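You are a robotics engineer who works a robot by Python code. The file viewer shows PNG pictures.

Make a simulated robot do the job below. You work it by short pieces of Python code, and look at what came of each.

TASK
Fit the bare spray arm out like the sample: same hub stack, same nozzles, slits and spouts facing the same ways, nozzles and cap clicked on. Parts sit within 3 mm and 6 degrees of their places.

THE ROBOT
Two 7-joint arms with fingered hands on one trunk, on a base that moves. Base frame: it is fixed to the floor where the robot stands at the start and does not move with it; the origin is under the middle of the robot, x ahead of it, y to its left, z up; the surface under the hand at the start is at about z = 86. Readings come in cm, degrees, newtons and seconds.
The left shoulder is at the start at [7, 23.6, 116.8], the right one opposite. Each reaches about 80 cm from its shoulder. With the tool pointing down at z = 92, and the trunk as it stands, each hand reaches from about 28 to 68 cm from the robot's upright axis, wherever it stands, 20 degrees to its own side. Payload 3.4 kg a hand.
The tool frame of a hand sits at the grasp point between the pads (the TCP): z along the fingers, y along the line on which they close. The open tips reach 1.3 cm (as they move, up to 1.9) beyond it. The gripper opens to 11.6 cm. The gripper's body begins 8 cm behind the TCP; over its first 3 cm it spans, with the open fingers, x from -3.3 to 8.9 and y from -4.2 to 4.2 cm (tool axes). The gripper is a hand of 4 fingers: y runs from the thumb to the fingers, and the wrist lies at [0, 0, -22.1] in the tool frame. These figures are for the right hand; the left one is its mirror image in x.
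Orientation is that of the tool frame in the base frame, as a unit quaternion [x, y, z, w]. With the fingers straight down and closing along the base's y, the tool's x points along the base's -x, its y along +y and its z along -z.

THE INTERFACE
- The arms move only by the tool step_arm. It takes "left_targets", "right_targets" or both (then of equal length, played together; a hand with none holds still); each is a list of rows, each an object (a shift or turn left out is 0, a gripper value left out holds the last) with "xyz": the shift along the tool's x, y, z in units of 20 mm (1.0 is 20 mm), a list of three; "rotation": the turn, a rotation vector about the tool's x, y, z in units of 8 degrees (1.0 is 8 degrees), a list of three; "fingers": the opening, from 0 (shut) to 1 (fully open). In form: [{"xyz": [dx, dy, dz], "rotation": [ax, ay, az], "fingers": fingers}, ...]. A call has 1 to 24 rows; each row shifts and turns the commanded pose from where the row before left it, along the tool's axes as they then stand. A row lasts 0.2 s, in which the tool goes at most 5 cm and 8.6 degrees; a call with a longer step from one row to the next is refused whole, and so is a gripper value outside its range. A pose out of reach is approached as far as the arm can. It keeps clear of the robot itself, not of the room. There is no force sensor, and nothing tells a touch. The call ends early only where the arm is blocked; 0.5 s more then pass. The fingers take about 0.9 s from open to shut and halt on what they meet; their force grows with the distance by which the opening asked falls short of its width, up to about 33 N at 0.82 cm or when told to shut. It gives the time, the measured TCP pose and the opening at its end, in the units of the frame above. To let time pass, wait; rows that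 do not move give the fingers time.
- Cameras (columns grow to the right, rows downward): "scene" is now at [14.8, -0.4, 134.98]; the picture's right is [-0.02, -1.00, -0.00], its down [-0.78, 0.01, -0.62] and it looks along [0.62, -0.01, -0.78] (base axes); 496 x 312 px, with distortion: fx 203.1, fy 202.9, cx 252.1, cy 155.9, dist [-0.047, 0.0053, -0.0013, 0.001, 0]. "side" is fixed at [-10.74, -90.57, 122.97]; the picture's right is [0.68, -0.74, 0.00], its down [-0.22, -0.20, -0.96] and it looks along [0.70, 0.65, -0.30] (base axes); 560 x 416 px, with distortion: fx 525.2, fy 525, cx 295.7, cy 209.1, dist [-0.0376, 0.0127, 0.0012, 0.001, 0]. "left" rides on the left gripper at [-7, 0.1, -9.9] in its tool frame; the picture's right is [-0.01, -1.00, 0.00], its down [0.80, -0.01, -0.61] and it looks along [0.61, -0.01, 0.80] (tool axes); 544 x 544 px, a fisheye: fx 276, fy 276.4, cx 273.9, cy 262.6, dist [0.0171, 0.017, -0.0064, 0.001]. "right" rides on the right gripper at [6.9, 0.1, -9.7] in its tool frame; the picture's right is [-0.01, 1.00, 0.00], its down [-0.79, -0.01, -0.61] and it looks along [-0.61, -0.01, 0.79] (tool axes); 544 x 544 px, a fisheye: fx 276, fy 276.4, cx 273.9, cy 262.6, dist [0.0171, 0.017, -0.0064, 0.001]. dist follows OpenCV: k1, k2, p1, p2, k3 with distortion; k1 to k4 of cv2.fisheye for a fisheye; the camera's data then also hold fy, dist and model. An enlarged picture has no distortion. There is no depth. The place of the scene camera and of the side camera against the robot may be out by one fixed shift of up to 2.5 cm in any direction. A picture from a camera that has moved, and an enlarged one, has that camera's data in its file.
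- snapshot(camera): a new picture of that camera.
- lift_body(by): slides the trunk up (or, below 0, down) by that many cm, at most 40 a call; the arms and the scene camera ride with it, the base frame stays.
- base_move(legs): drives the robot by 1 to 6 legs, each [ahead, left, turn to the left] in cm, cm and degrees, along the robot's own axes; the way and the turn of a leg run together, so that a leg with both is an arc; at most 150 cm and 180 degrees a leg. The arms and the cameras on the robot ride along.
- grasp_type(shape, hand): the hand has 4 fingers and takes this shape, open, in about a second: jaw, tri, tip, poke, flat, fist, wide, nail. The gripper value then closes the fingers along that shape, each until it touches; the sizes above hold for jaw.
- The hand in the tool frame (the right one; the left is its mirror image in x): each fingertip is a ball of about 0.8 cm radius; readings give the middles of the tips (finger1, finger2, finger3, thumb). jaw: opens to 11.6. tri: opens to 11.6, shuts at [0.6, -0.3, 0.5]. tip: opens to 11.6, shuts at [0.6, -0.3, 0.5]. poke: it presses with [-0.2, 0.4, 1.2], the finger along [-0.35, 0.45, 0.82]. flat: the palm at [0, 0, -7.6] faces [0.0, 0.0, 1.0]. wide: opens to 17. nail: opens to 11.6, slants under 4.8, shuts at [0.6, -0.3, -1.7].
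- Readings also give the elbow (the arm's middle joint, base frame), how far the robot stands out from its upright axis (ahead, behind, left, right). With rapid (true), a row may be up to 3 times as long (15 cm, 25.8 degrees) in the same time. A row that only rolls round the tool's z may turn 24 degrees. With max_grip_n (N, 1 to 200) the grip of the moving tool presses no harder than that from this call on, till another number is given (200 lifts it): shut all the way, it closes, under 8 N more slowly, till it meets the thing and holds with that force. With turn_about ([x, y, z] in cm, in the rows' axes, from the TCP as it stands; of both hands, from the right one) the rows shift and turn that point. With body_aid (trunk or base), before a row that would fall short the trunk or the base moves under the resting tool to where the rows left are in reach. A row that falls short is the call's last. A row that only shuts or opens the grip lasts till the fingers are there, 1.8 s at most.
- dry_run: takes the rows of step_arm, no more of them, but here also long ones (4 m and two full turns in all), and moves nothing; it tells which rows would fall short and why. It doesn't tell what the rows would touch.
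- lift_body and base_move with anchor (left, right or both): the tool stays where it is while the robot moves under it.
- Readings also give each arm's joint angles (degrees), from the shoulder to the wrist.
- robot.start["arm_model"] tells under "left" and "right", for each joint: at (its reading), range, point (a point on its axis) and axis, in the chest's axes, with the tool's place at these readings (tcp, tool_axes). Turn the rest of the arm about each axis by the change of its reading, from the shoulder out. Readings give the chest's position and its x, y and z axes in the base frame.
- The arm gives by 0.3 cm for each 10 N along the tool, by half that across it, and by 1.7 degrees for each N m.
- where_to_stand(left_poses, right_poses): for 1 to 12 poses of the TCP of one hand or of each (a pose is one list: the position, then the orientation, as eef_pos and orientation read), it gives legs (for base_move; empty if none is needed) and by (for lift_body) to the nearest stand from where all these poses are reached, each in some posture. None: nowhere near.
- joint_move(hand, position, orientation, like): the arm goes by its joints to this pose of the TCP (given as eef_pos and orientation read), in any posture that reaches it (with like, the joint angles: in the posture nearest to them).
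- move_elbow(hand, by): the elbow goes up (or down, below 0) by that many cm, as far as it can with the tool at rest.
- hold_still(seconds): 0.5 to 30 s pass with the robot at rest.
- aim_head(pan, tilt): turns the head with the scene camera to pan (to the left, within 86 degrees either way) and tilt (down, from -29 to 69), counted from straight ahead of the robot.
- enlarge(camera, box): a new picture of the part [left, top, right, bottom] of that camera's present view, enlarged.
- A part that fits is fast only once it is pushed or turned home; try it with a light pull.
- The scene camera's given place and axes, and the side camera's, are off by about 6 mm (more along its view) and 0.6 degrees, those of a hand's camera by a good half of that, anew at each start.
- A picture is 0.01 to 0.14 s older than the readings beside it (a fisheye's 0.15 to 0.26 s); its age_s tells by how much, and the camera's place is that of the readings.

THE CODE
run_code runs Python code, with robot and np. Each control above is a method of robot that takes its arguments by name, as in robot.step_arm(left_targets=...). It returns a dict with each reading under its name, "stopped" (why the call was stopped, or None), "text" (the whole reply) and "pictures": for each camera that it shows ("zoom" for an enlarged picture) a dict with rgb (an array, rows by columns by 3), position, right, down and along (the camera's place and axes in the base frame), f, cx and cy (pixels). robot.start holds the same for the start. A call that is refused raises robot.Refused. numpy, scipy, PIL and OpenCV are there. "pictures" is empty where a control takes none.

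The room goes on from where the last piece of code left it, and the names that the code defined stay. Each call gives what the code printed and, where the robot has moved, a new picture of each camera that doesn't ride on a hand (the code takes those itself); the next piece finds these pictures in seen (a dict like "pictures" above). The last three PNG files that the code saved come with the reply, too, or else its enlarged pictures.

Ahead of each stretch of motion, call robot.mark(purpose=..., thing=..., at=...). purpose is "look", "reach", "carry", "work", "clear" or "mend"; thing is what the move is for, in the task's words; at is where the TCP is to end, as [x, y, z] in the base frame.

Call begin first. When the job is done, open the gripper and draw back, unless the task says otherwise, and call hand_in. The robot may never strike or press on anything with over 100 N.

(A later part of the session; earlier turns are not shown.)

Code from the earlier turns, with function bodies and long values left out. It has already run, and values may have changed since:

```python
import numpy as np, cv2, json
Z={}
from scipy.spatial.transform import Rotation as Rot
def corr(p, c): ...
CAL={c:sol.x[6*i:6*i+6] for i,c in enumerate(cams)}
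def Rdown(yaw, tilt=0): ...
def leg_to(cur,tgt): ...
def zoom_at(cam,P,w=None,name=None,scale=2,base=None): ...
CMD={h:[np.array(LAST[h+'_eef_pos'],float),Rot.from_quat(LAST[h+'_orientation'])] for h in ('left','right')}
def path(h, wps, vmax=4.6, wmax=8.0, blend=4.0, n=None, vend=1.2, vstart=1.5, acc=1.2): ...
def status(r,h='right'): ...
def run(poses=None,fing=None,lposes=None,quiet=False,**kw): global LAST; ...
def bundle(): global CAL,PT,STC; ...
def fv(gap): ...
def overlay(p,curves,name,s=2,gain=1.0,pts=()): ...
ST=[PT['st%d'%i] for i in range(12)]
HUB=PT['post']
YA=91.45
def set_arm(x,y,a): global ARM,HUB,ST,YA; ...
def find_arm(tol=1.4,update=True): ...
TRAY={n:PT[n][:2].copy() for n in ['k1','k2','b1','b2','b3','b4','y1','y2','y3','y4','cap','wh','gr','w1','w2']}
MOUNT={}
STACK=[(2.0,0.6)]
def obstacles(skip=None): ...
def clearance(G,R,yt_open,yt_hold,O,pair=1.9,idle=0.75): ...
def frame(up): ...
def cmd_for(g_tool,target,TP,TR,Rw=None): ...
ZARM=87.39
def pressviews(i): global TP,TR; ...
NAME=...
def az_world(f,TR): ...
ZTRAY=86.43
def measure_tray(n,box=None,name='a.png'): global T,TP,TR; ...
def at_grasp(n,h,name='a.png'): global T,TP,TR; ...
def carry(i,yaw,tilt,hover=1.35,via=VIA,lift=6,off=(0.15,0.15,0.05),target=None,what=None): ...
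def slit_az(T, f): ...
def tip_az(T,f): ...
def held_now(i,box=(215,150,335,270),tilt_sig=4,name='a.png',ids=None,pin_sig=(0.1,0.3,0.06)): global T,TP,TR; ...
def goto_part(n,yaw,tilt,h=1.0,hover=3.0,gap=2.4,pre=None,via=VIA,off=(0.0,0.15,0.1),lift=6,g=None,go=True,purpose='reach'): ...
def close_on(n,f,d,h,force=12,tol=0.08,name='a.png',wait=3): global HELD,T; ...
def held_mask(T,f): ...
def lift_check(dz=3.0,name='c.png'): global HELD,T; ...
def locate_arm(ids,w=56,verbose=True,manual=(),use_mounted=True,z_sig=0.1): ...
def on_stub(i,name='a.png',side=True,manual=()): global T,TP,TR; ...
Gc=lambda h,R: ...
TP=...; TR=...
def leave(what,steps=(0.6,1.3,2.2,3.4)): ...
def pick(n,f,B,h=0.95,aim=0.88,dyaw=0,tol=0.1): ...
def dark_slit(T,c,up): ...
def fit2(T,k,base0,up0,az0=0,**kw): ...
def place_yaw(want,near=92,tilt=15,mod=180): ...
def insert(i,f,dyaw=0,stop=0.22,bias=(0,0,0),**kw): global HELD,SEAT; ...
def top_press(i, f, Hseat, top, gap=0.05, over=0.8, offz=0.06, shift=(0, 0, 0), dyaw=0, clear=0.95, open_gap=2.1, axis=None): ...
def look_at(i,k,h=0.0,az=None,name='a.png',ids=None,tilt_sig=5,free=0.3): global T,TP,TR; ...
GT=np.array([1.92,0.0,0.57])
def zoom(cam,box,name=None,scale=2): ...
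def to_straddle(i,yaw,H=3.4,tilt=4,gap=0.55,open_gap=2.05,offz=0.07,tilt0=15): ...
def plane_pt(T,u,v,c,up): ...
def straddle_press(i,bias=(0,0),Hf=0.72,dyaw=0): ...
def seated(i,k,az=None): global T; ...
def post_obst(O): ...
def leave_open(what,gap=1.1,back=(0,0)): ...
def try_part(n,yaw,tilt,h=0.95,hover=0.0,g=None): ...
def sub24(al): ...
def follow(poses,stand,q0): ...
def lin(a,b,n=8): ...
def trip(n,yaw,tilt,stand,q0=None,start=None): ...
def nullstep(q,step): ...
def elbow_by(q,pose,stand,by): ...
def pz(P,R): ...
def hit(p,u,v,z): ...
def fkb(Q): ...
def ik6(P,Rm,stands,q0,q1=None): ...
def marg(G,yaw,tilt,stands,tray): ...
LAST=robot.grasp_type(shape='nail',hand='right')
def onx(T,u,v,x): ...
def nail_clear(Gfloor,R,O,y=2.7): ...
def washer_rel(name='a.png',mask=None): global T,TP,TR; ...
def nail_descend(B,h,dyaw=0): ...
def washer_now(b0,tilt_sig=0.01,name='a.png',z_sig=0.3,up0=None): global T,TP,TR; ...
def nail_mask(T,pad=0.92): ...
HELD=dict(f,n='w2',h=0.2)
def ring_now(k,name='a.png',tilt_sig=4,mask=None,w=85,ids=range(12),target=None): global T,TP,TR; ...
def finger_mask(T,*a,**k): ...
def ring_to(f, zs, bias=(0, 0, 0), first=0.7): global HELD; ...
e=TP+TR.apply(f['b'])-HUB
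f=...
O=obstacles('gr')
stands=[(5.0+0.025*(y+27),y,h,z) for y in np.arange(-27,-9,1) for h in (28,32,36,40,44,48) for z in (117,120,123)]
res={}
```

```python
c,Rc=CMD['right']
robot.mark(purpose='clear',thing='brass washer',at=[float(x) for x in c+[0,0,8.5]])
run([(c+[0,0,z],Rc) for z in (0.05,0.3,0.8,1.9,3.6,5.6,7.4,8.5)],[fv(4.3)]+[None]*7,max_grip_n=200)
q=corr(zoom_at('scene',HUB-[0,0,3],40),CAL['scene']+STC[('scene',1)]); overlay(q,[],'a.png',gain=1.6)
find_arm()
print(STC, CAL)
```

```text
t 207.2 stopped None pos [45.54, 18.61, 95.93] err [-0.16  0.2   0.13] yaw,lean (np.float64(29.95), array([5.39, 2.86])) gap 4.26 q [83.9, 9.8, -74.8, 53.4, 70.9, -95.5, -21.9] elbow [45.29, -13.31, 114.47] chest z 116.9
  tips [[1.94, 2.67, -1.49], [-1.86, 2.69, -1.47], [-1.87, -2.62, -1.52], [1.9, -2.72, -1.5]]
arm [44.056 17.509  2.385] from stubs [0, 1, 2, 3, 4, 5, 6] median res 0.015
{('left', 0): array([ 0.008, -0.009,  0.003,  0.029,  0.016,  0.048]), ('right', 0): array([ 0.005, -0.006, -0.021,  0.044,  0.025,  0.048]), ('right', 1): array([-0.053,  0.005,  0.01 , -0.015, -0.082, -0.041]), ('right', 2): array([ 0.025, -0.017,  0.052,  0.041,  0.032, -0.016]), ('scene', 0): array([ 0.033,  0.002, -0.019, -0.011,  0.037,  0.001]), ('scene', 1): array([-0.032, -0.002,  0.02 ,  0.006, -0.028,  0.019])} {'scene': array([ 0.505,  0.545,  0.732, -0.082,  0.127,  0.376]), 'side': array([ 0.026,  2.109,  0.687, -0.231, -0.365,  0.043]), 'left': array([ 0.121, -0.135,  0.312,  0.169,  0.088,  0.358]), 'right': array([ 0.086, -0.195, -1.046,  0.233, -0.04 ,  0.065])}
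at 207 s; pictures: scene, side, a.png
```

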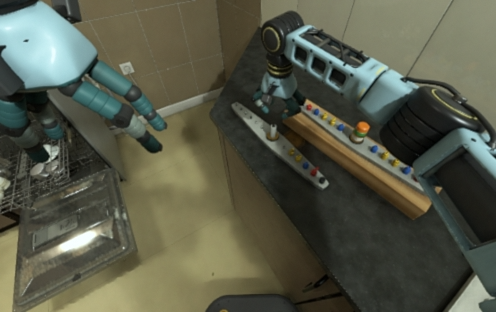

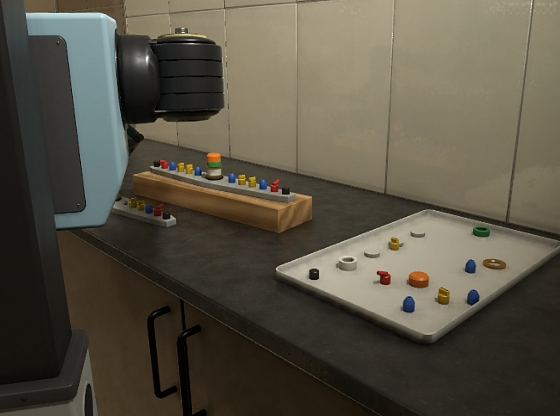

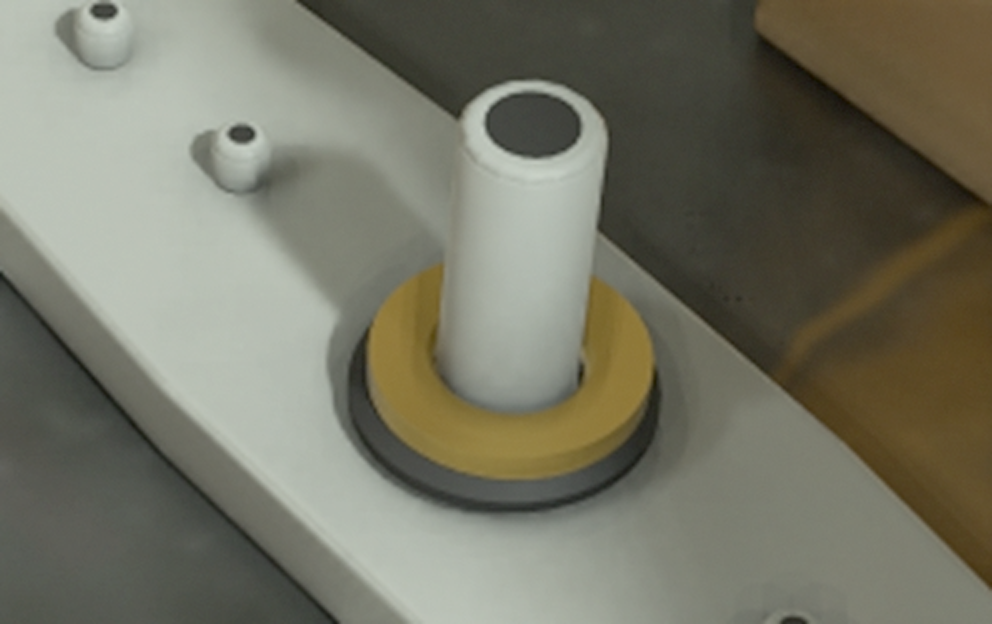

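```python
def ride(r0,r1):
    # carry the commanded poses along with the chest
    p0,p1=np.array(r0['chest position']),np.array(r1['chest position']); dth=r1['robot x, y, heading'][2]-r0['robot x, y, heading'][2]; Rz=Rot.from_euler('z',dth,degrees=True)
    for h in CMD: CMD[h]=[p1+Rz.apply(CMD[h][0]-p0),Rz*CMD[h][1]]
robot.mark(purpose='reach',thing='blue nozzle',at=[64.9,-57.4,88.5])
r0=LAST; r1=robot.lift_body(by=5); print(r1['stopped'],r1['chest position'],r1['right_eef_pos'])
if r1['stopped'] is None and r1['right_eef_pos'][2]>100:
    leg=leg_to((5.06,-27.73,57.1),(5.2,-16.5,36)); print(leg)
    r2=robot.base_move(legs=[leg]); LAST=r2; print(r2['stopped'],r2['robot x, y, heading'],r2['chest position'],[l for l in r2['text'].split('\n') if l.split(':')[0] not in r2])
    ride(r0,r2); status(r2); status(r2,'left')
```

```text
None [5.18, -27.65, 121.77] [45.71, 18.38, 100.9]
[8.295776159891085, 7.664712022603238, -21.1]
None [5.2, -16.42, 35.5] [5.57, -16.53, 121.8] []
t 210.8 stopped None pos [60.01, 11.63, 101.09] err [-0.12  0.21  0.39] yaw,lean (np.float64(8.51), array([6.03, 0.68])) gap 4.26 q [84.0, 10.0, -75.0, 53.7, 71.0, -95.4, -21.7] elbow [48.02, -17.53, 119.72] chest z 121.8
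  tips [[1.94, 2.67, -1.49], [-1.86, 2.69, -1.47], [-1.87, -2.62, -1.52], [1.9, -2.72, -1.5]]
t 210.8 stopped None pos [20.84, 15.68, 121.94] err [-0.41  0.05  0.04] yaw,lean (np.float64(40.71), array([0., 0.])) gap 11.57 q [125.8, 53.9, -82.5, 120.9, -51.6, 108.5, -10.0] elbow [-2.67, 31.74, 132.97] chest z 121.8
  tips [[-1.87, 6.59, 0.57], [1.85, 6.56, 0.53], [1.88, -6.65, 0.42], [-1.92, -6.55, 0.53]]
at 211 s; pictures: scene, side
```

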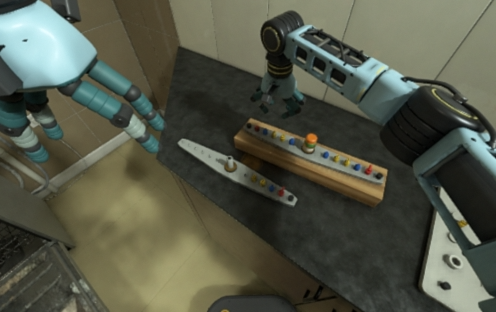

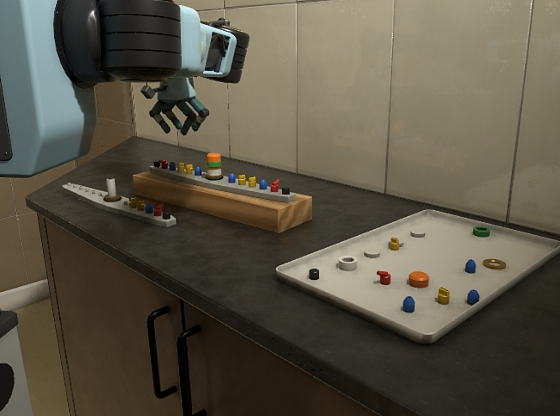

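```python
print('known',ARM); a_=find_arm(update=False)
CMD['right'][0]=CMD['right'][0]+[-0.1,0.1,0.22]
LAST=robot.grasp_type(shape='tri',hand='right')
ok=goto_part('b3',48,20,h=0.95,gap=2.3,lift=0.3,via=([65,-4,101.8],[66,-30,99]),off=(0.0,0.1,0.15))
if ok: f,B=measure_tray('b3')
```

```text
known [44.056 17.509  2.385]
arm [44.021 17.568  2.365] from stubs [0, 1, 2, 3, 4, 5, 6] median res 0.015
t 216.7 stopped None pos [64.93, -57.49, 91.49] err [0.12 0.17 0.07] yaw,lean (np.float64(48.25), array([13.2 , 14.19])) gap 2.33 q [75.2, 116.9, -101.3, 80.7, 120.0, -55.6, -150.9] elbow [31.67, -58.46, 123.77] chest z 121.85
  tips [[1.99, 1.86, 0.4], [-1.92, 1.83, 0.36], [-1.89, -1.85, 0.42], [1.94, -1.96, 0.43]]
b base [3.306 0.115 4.113] shift [-0.088 -0.049  0.04 ] tilt [-0. -0.] az 131.8 n 134 med|e| 0.39
b3 at [ 63.751 -58.66   86.47 ] az -0.0 TP-CMD [0.157 0.224 0.038]
at 217 s; pictures: scene, side, a.png
```

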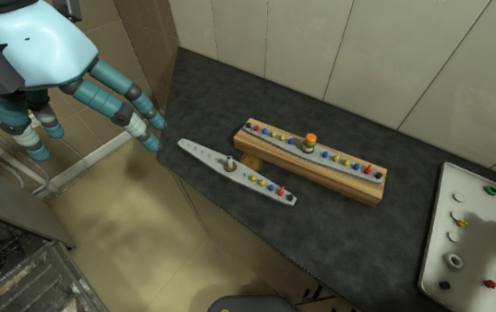

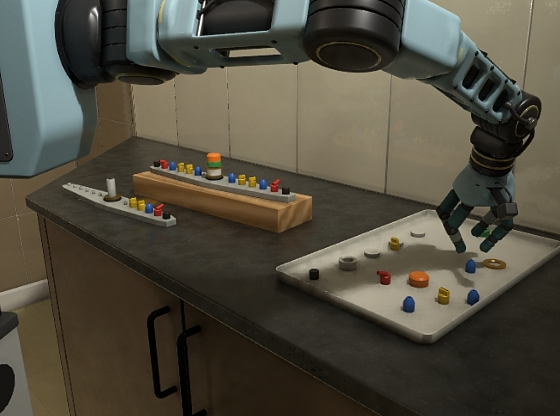

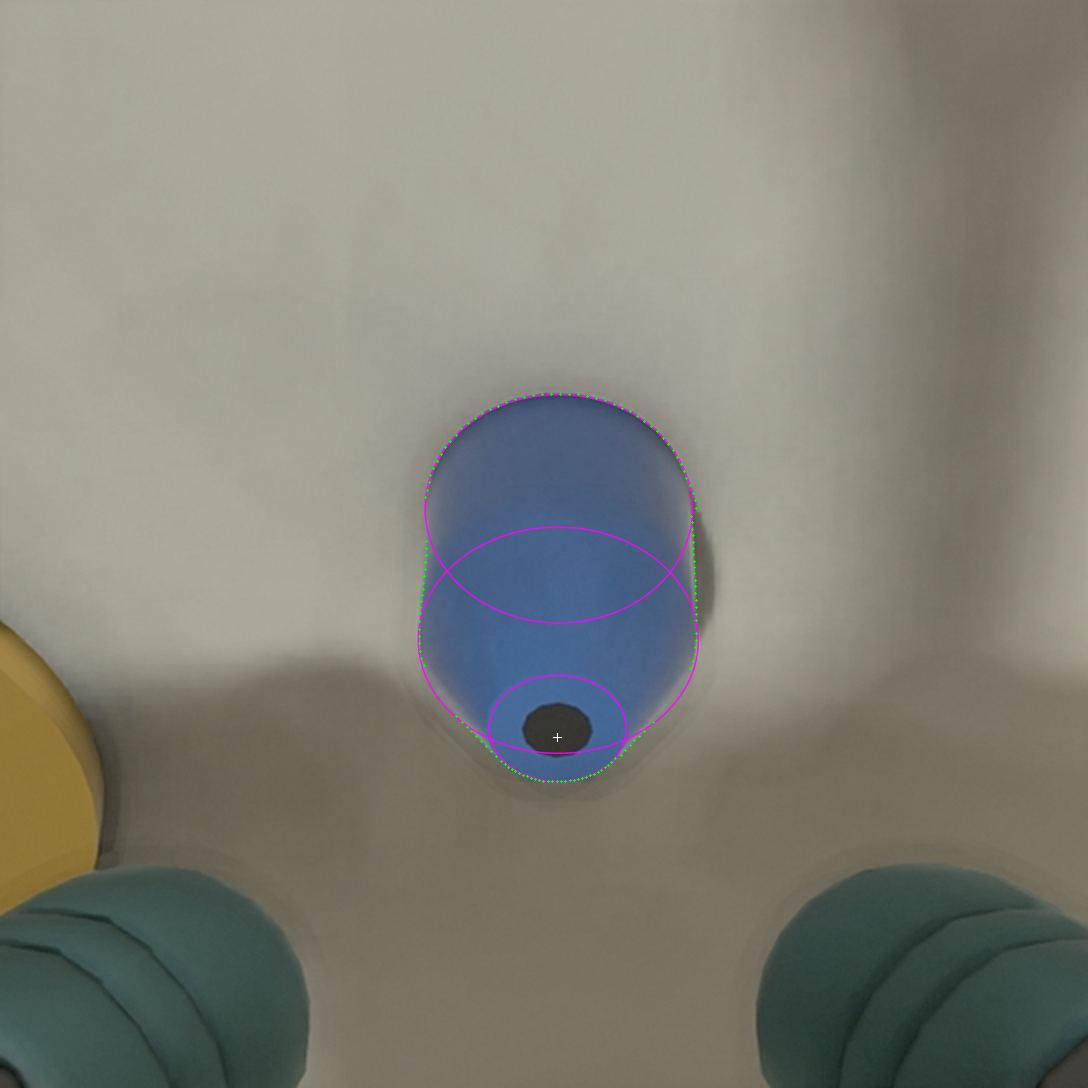

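```python
def descend(f,B,h,dyaw=0,g=None):
    Rw=Rot.from_euler('z',dyaw,degrees=True); p1,R1_=cmd_for(GT if g is None else g,B+[0,0,h],TP,TR,Rw)
    pp=path('right',[(p1+[0,0,1.7],R1_),(p1,R1_)],vmax=1.0,vstart=0.8,vend=0.3,acc=0.25,wmax=5)
    run(pp+[pp[-1]])
def pick(n,f,B,h=0.92,aim=0.8,dyaw=0,force=10,hmax=1.08):
    descend(f,B,aim,dyaw=dyaw)
    f,d=at_grasp(n,h,name='b.png')
    if f['err']>0.7 or np.abs(d[:2]).max()>0.35 or abs(d[2]-h)>0.45: print('check first'); return False
    if abs(d[0])<0.06 and abs(d[1])<0.12 and abs(d[2]-h)<0.13: close_on(n,f,d,h,tol=1,force=force)
    else: close_on(n,f,d,min(d[2],h+0.08),tol=0,force=force)
    return HELD['h']<hmax and lift_check()
print(pick('b3',f,B)); print(HELD['b'],frame(HELD['up']).T@(GT-HELD['b']))
```

```text
t 218.1 stopped None pos [64.75, -57.47, 88.54] err [0.08 0.21 0.12] yaw,lean (np.float64(48.25), array([13.2 , 14.19])) gap 2.33 q [76.7, 114.5, -107.5, 78.7, 122.3, -51.4, -153.4] elbow [32.75, -58.32, 123.07] chest z 121.85
  tips [[1.99, 1.86, 0.4], [-1.92, 1.83, 0.36], [-1.89, -1.85, 0.42], [1.94, -1.96, 0.43]]
b base [ 2.356 -0.124  1.438] shift [ 0.117  0.13  -0.044] tilt [-0. -0.] az 131.7 n 171 med|e| 0.34
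pinch rel. base [-0.117 -0.13   0.964] az 0.0
t 220.5 stopped None pos [64.74, -57.62, 88.55] err [0.06 0.23 0.13] yaw,lean (np.float64(48.25), array([13.2 , 14.19])) gap 0.77 q [76.9, 114.4, -107.7, 78.2, 122.5, -51.6, -153.9] elbow [32.75, -58.32, 123.07] chest z 121.85
  tips [[1.85, 1.4, 0.52], [-1.9, 0.66, 0.39], [-1.85, -0.47, 0.44], [1.86, -1.38, 0.39]]
b base [1.942 0.069 1.66 ] shift [-0.348 -0.062 -0.07 ] tilt [0.942 1.334] az 131.7 n 90 med|e| 0.5
held: pinch rel. base [0.323 0.081 1.041]
b base [2.035 0.054 1.346] shift [0.187 0.018 0.269] tilt [ 1.254 -2.758] az 131.7 n 109 med|e| 0.26
tip distance 2.63 moved 0.33
True
[2.035 0.054 1.346] [0.172 0.081 0.763]
at 222 s; pictures: scene, side, b.png, a.png, c.png
```

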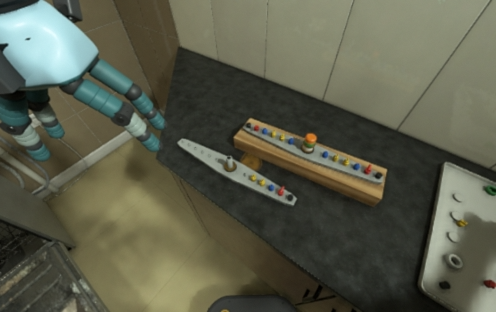

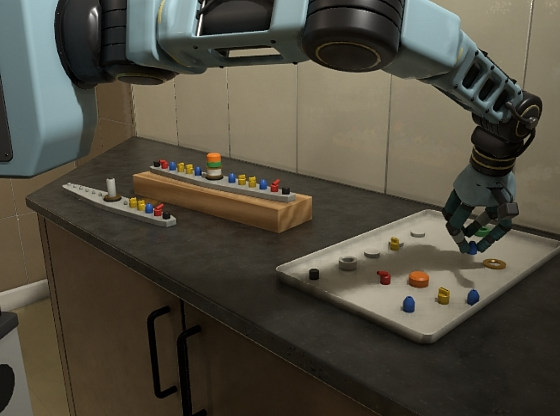

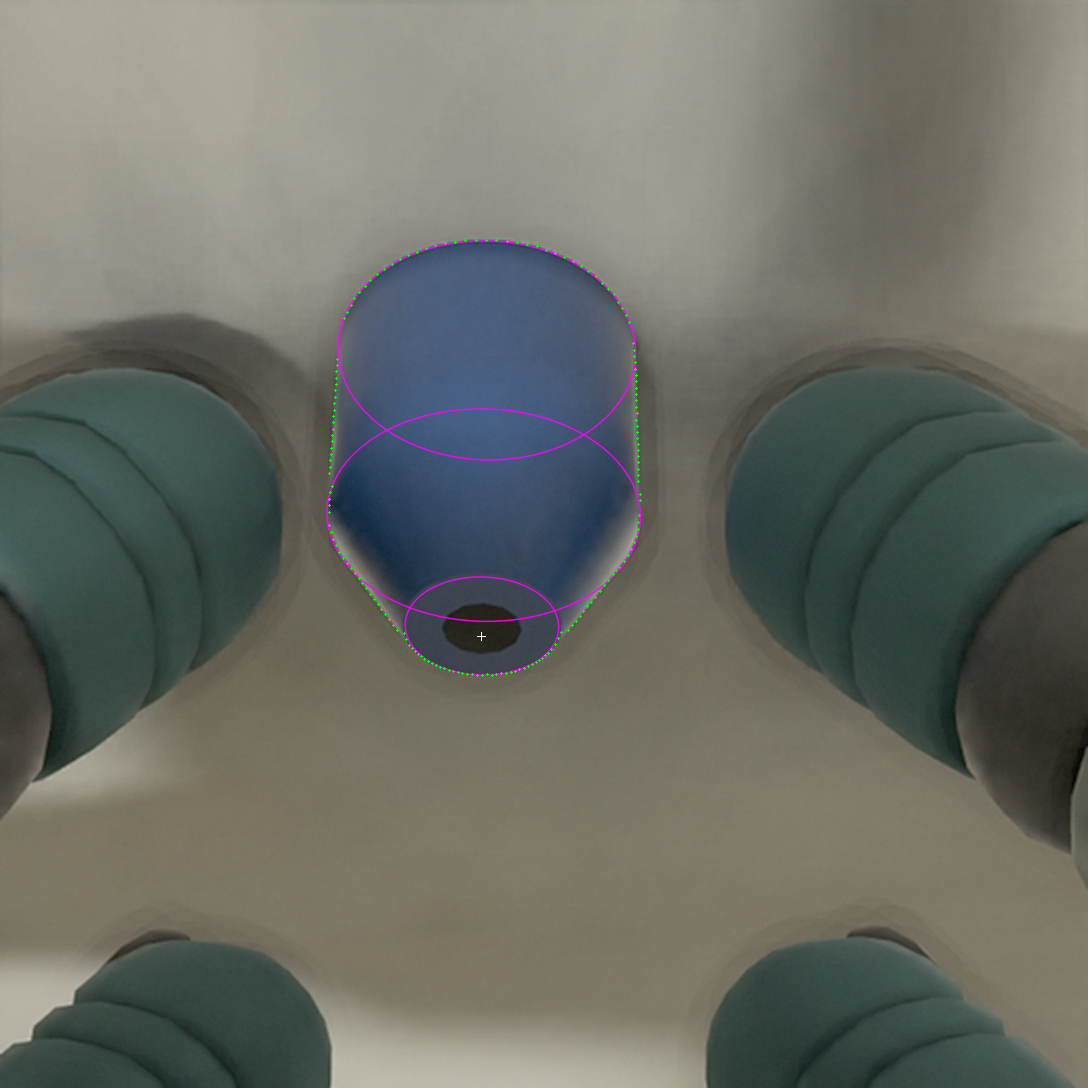

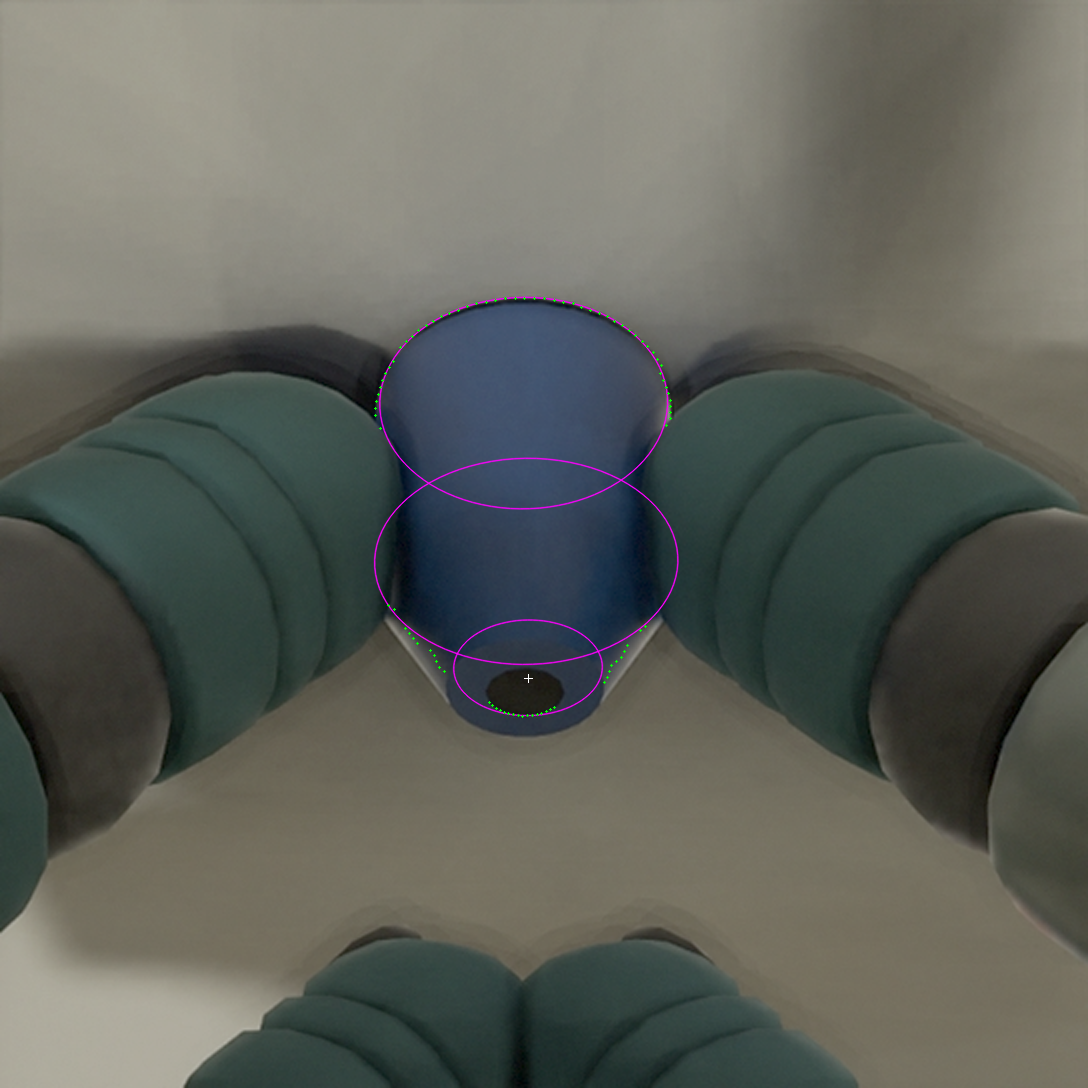

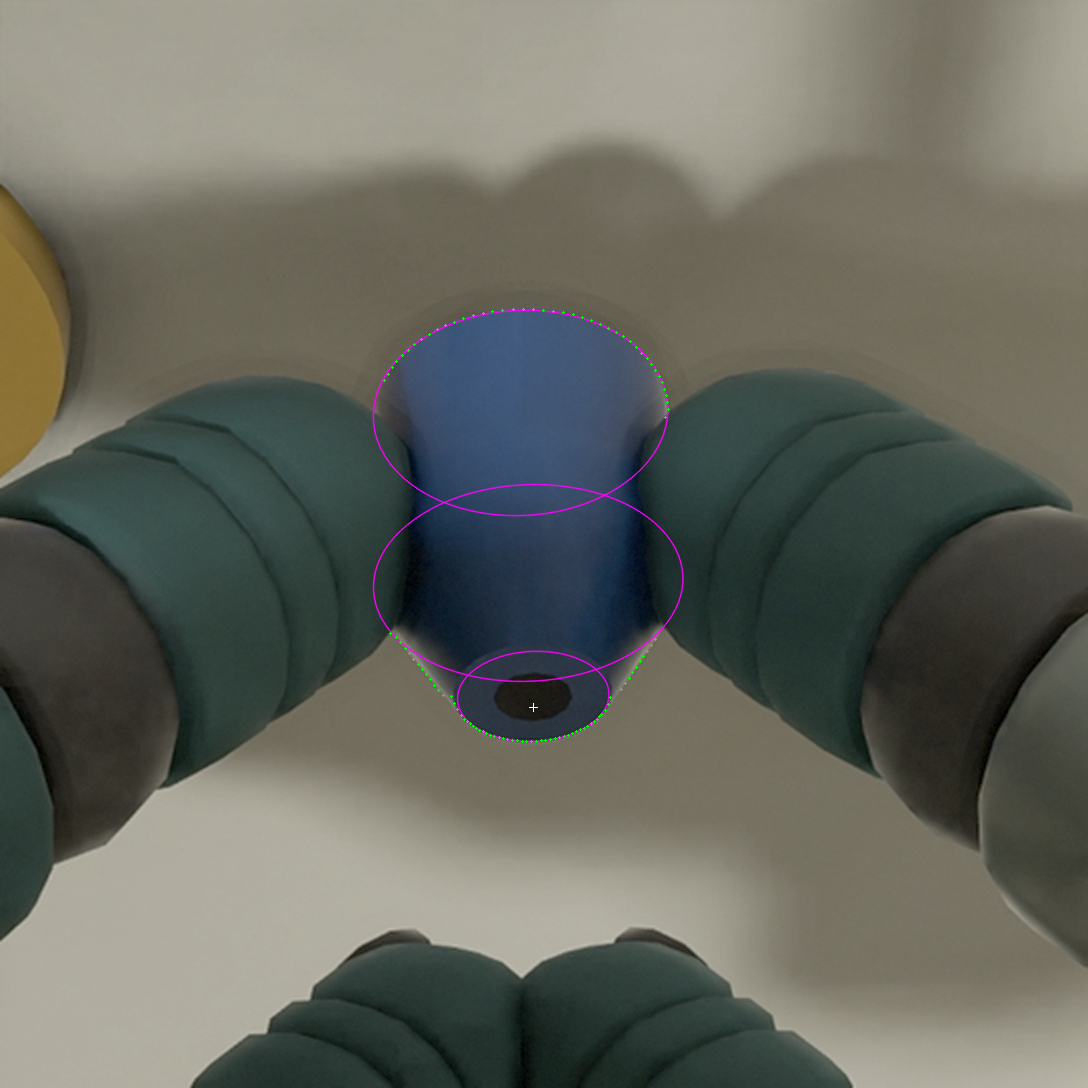

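```python
VIA=([57,-24,98],)
if carry(6,YA,20,hover=1.25,lift=3.5,off=(0.08,0.3,0.08)):
    f=held_now(6); print('idle pair to post axis',TP+TR.apply([-1.9,0,0.42])-HUB)
    Z['d8']=zoom_at('side',ST[6]+[0,2,2],60); overlay(Z['d8'],[],'b.png',gain=1.6)
```

```text
t 227.6 stopped None pos [44.15, 13.37, 91.29] err [-0.04  0.1   0.05] yaw,lean (np.float64(92.56), array([-0.83, 19.53])) gap 0.8 q [70.2, 23.7, -83.4, 94.5, 67.2, -70.3, -76.4] elbow [49.54, -24.21, 113.22] chest z 121.75
  tips [[1.88, 1.26, 0.33], [-1.9, 0.66, 0.39], [-1.85, -0.47, 0.44], [1.84, -1.17, 0.32]]
no slit seen
marks [(1, 0.85, 0.37), (2, 1.78, 0.51), (3, 1.44, 0.44), (4, 882.73, 0.96), (6, 0.96, 0.24), (7, 'y', 0.35), (8, 'y', 0.31)] used [(1, 0.0), (6, 0.0), (7, 0.003), (8, 0.002)] dpose [ 0.034  0.103 -0.039  0.005  0.085  0.21 ]
b base [1.934 0.03  1.339] shift [-0.092  0.024  0.042] tilt [ 0.129 -0.157] az 131.7 n 107 med|e| 0.27
base - stub top [-0.059  0.037  1.221] axis lean deg [-1.963  1.406] az 43.4 want 2.4 pinch h 0.72 TP-CMD [0.004 0.25  0.007]
idle pair to post axis [ 0.064 -2.065 -0.803]
at 228 s; pictures: scene, side, a.png, b.png
```

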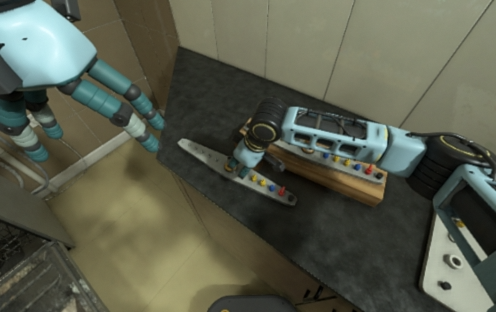

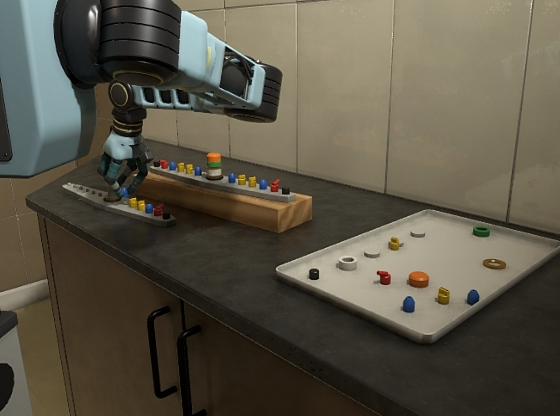

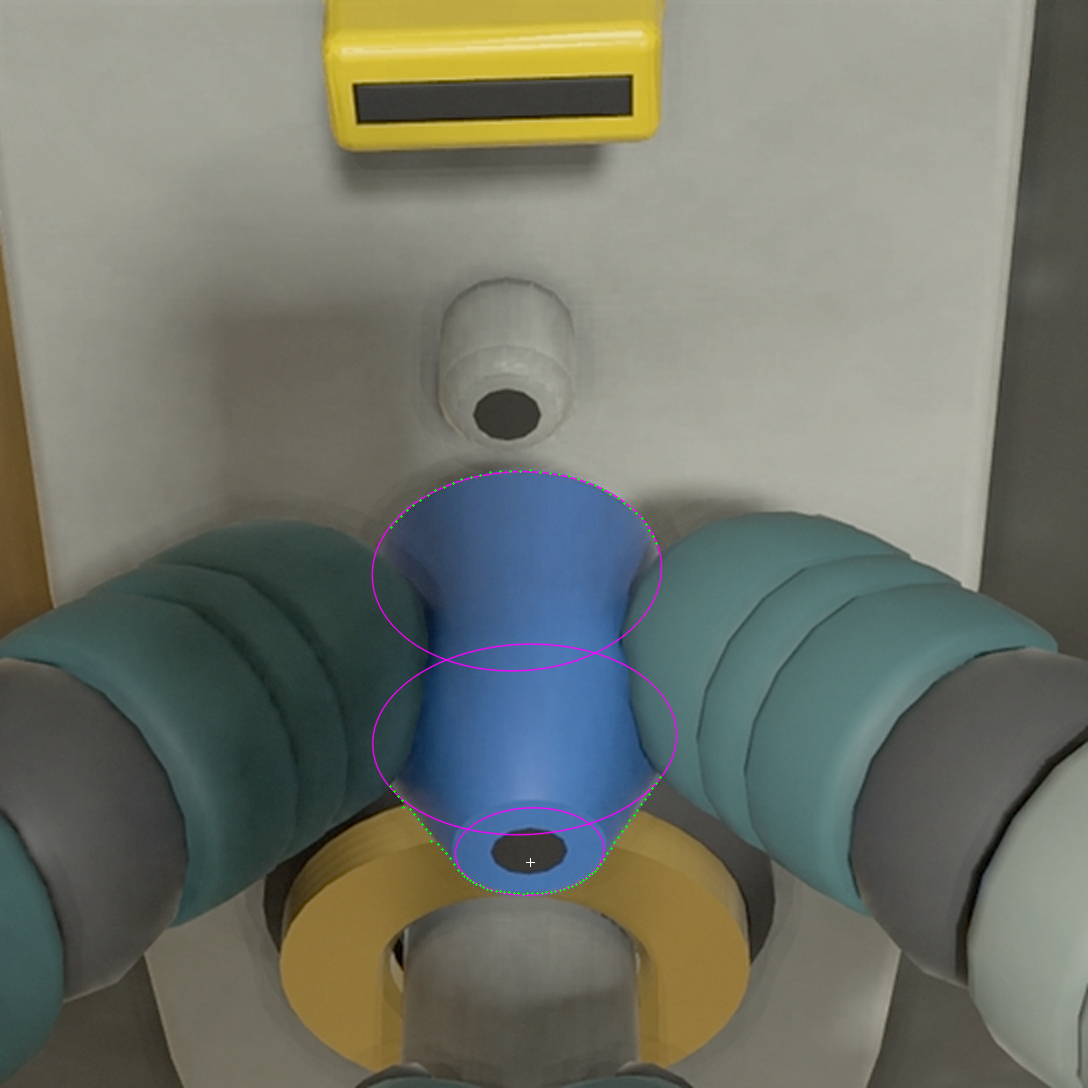

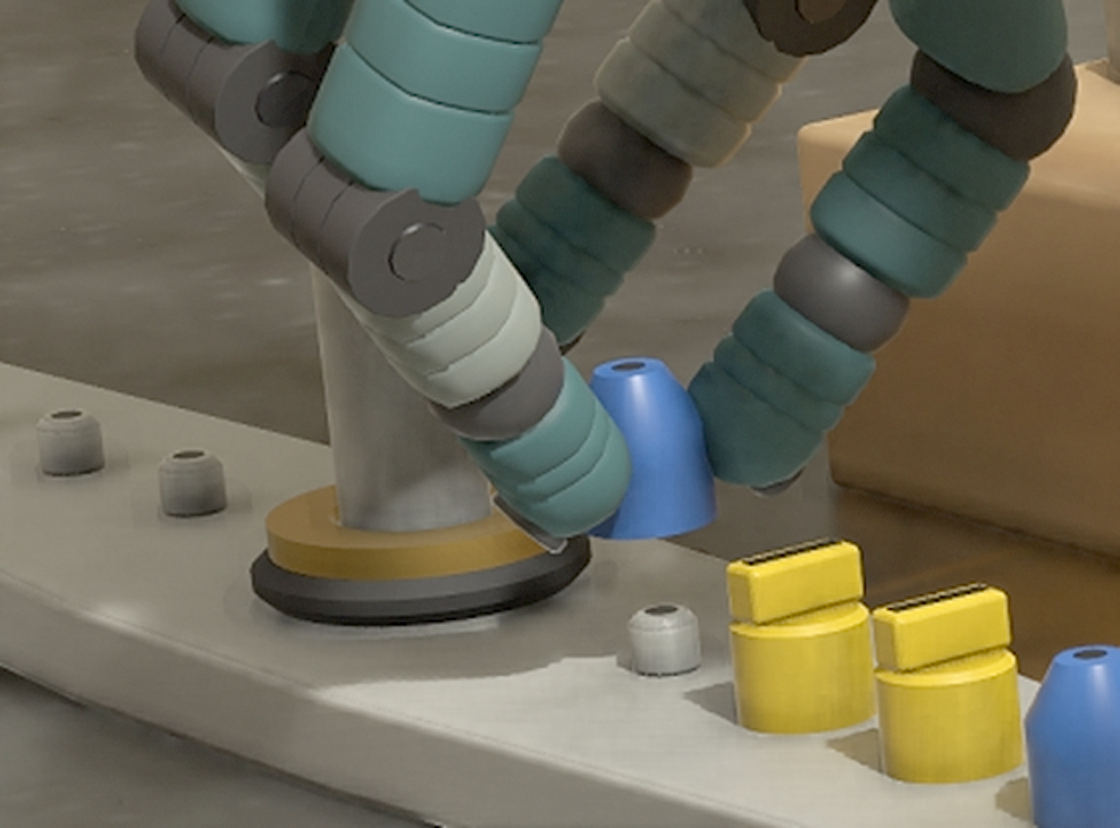

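```python
insert(6,f,stop=0.22,bias=(0,-0.01,0))
f=on_stub(6)
```

```text
t 229.2 stopped None pos [44.15, 13.32, 89.87] err [-0.11  0.11  0.35] yaw,lean (np.float64(92.56), array([-0.83, 19.53])) gap 0.84 q [68.8, 23.6, -84.2, 93.5, 66.0, -68.8, -76.9] elbow [49.49, -24.49, 112.59] chest z 121.72
  tips [[1.88, 1.26, 0.33], [-1.9, 0.66, 0.39], [-1.85, -0.47, 0.44], [1.84, -1.17, 0.32]]
b base [1.817 0.036 1.313] shift [-0.1   -0.005  0.067] tilt [-0.653  3.481] az 131.7 n 103 med|e| 0.25
base - seat [ 0.005 -0.063  0.478] lean [-1.24  -2.023] az 43.2  want 2.4 pinch h 0.67 TP-CMD [0.012 0.102 0.199]
at 229 s; pictures: scene, side, a.png, b.png
```

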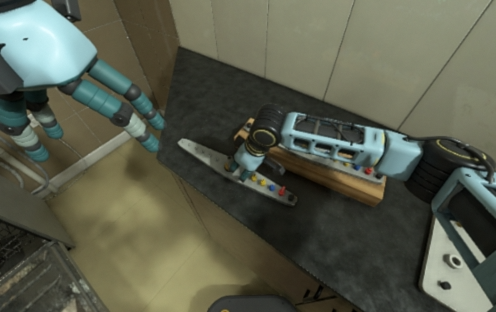

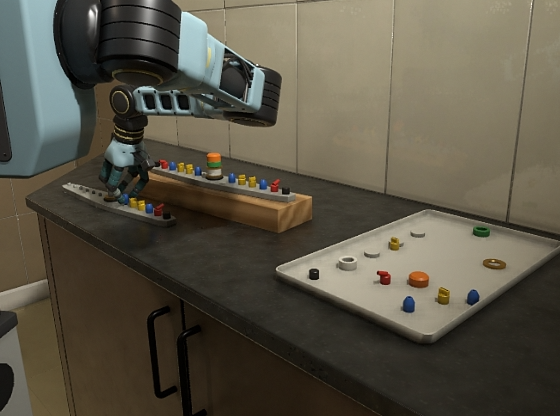

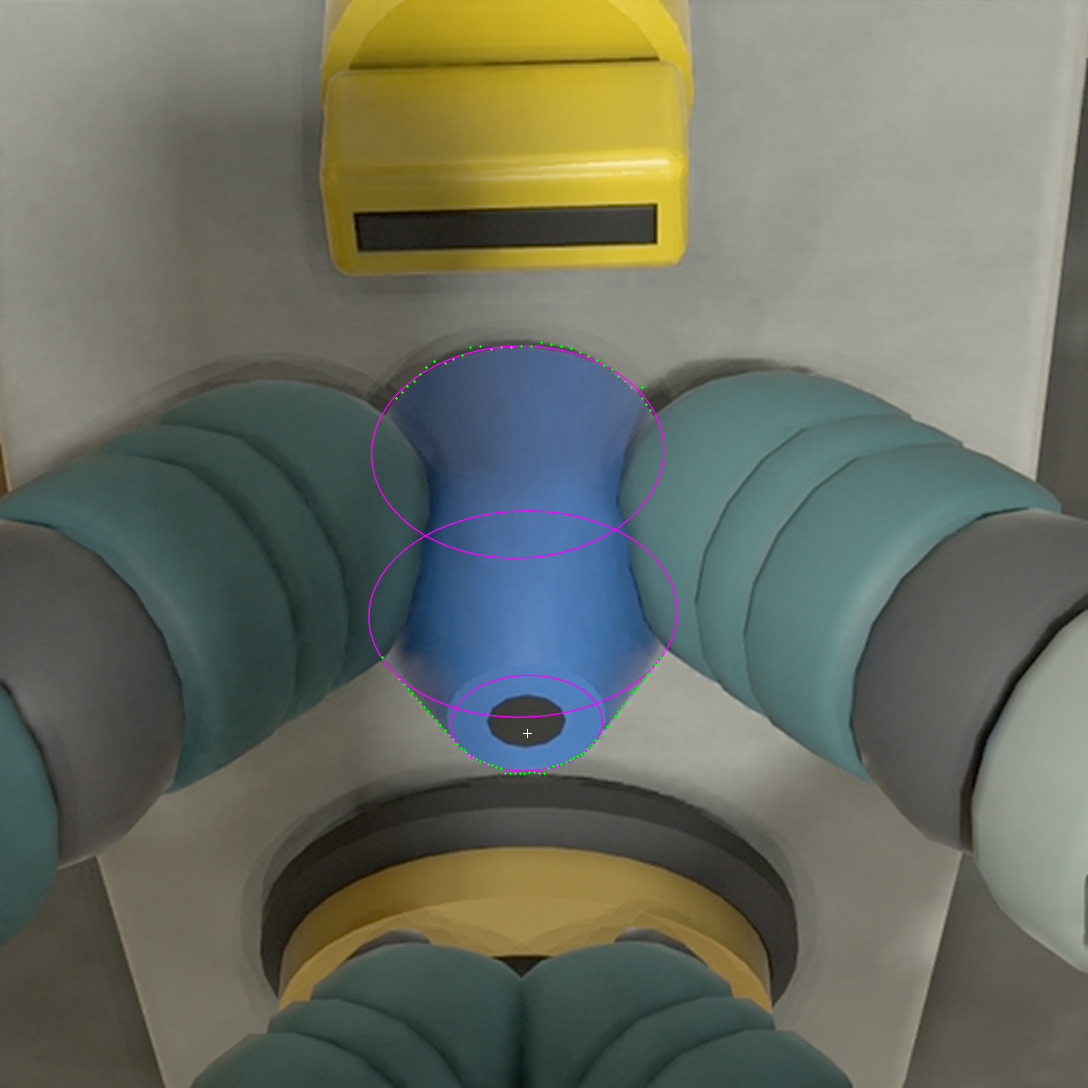

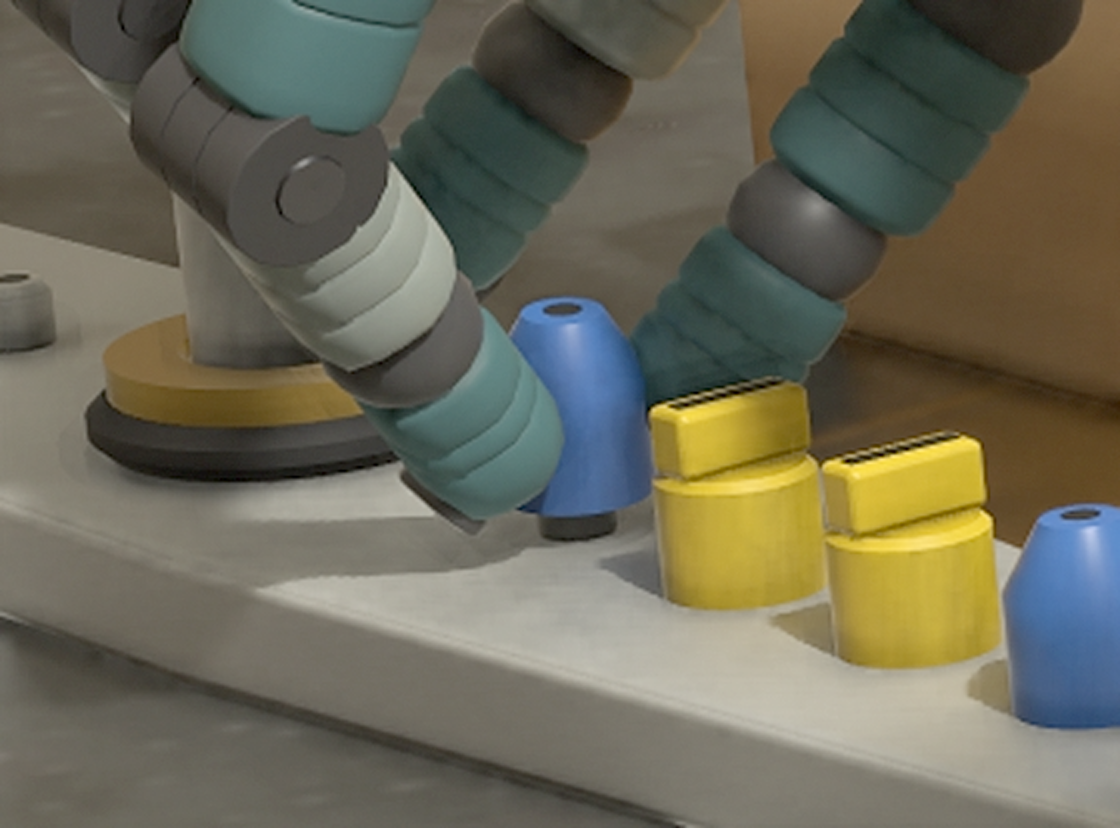

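```python
def tip_press(i,f,Hseat=2.55,top=1.9,over=0.75,offz=0.06,shift=(0,0,0),clear=0.95,open_gap=2.0,gp=(1.9,0.05,0.45),gap=0.0):
    c,Rc=CMD['right']; Bw=TP+TR.apply(f['b']); G=TP+TR.apply(gp); load=max(0,(TP-c)[2]-offz)
    dxy=np.r_[ST[i][:2]-G[:2],0]+np.array(shift,float); z=lambda H: c+[0,0,ZARM+H-G[2]+load]
    tz=Rc.apply([0,0,1]); s,co=np.hypot(*tz[:2]),-tz[2]; lat=np.r_[tz[:2],0]*co/(s*s+2*co*co)
    H0=G[2]-ZARM; Ht=Bw[2]-ZARM+top+clear; Hf=Hseat-over
    P=[z(H0-0.4*load),z(H0+0.05),z(H0+0.35*(Ht-H0))+0.3*dxy,z(H0+0.72*(Ht-H0))+0.7*dxy,z(Ht-0.05)+dxy,z(Ht)+dxy]
    F=[fv(open_gap),None,None,None,fv(1.0),fv(gap)]
    n=int(np.ceil((Ht-Hf)/0.34)); P+=[z(Ht-0.03)+dxy]+[z(h)+dxy+lat*max(0,min(Hseat+0.45-h,max(0.35,Hseat-h))) for h in np.linspace(Ht,Hf,n+1)[1:]]; F+=[None]*(n+1)
    robot.mark(purpose='work',thing=NAME[f['k']]+', pressed home',at=[float(x) for x in z(Hseat)+dxy])
    print('shift',dxy,'lat',lat); run([(p,Rc) for p in P],F,max_grip_n=200)
tip_press(6,f,shift=(0,-0.04,0))
pressviews(6)
```

```text
shift [-0.006  0.394  0.   ] lat [-0.007  0.171  0.   ]
t 233.5 stopped None pos [44.28, 13.93, 90.8] err [0.03 0.2  0.6 ] yaw,lean (np.float64(92.66), array([-0.77, 19.47])) gap 0.0 q [69.6, 22.2, -83.3, 92.2, 66.9, -70.0, -77.3] elbow [49.38, -24.0, 113.1] chest z 121.7
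  tips [[1.9, 0.63, 0.34], [-1.9, 0.66, 0.39], [-1.91, -0.64, 0.43], [1.8, -0.51, 0.41]]
[0.029 0.26  2.366] TP-CMD [-0.026  0.27   0.628]
at 233 s; pictures: scene, side, a.png, b.png
```

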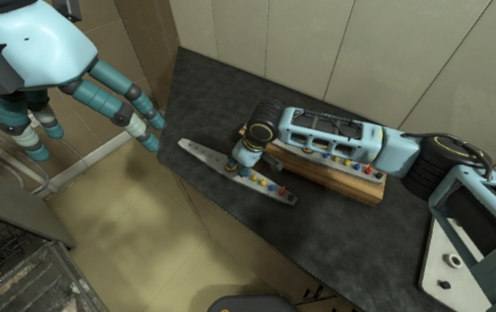

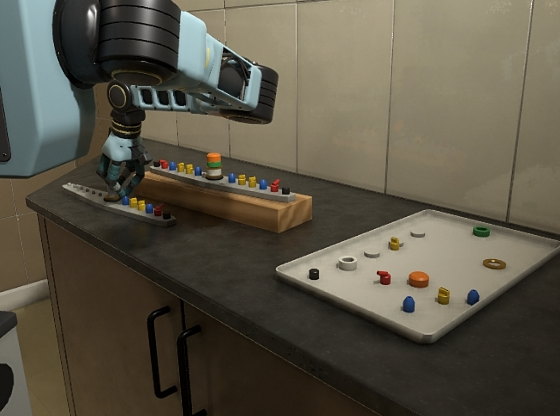

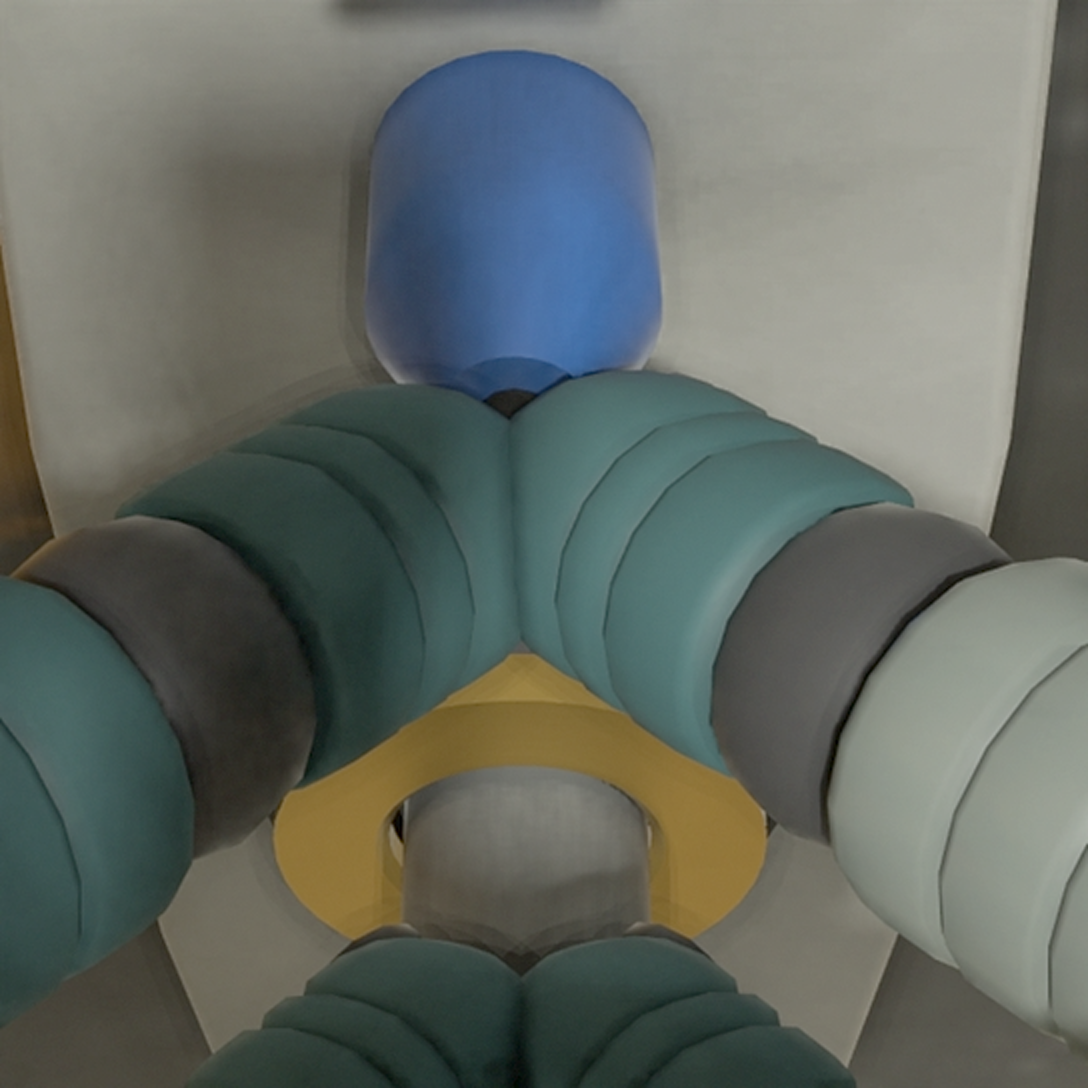

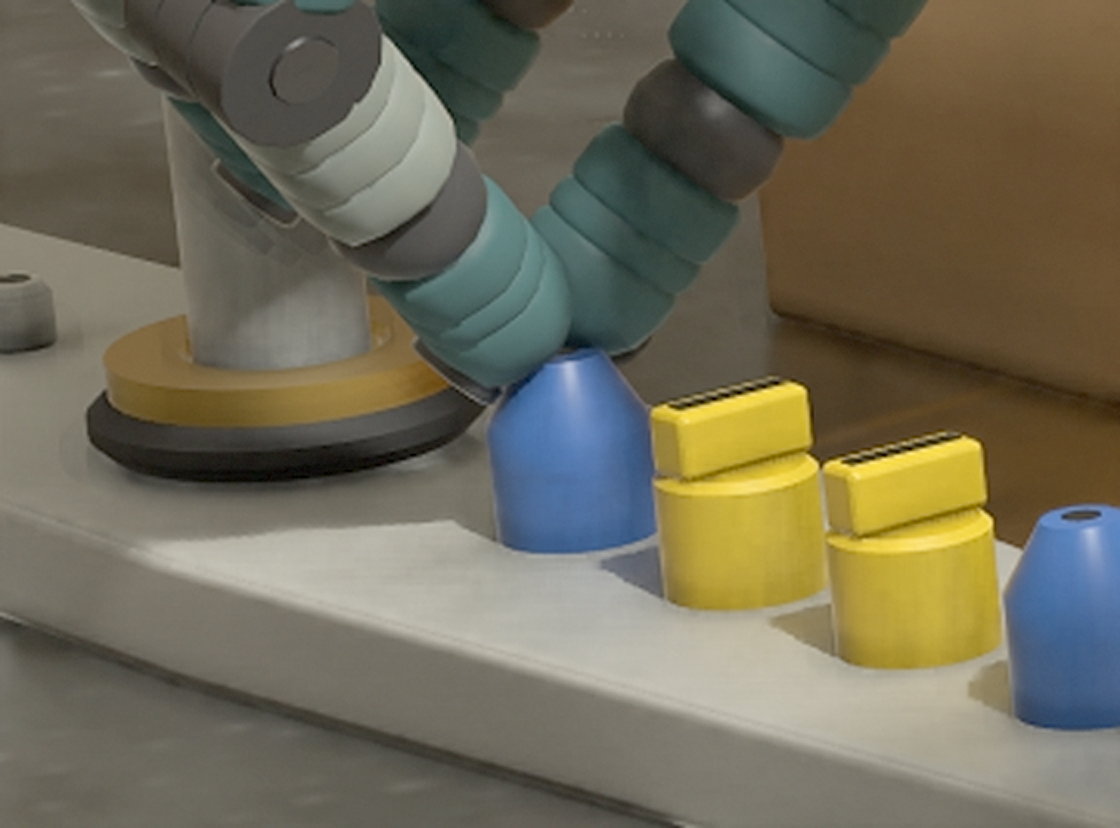

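```python
MOUNT[6]='b3'; del TRAY['b3']
c,Rc=CMD['right']; robot.mark(purpose='clear',thing='blue nozzle',at=[float(x) for x in c+[0,-1,3.6]])
pre=([(c+[0,y,z],Rc) for y,z in ((-0.15,0.45),(-0.4,1.0),(-0.7,2.1),(-1.0,3.6))],[None]*4)
ok=goto_part('wh',0,6,h=0.85,gap=3.8,pre=pre,lift=2.5,via=([52,-20,97.5],),off=(0.1,0.2,0.08))
if ok:
    f,B=measure_tray('wh'); find_arm()
    Z['d8']=zoom_at('side',ST[7]+[0,0,1],90); overlay(Z['d8'],[],'b.png',gain=1.6)
```

```text
t 239.6 stopped None pos [53.72, -43.39, 91.09] err [0.11 0.28 0.12] yaw,lean (np.float64(0.35), array([ 5.84, -0.1 ])) gap 3.84 q [64.0, 124.9, -92.3, 129.0, 81.9, -57.8, -47.8] elbow [28.81, -58.39, 127.47] chest z 121.79
  tips [[1.88, 2.74, 0.58], [-1.87, 2.67, 0.47], [-1.91, -2.6, 0.49], [1.82, -2.7, 0.41]]
wh base [2.249 0.153 4.407] shift [-0.036 -0.22   0.117] tilt [-0.  0.] az 179.7 n 142 med|e| 0.19
wh at [ 51.895 -43.253  86.547] az 0.0 TP-CMD [0.07  0.288 0.194]
arm [44.071 17.282  2.423] from stubs [0, 1, 2, 3, 4, 5] median res 0.017
at 240 s; pictures: scene, side, a.png, b.png
```

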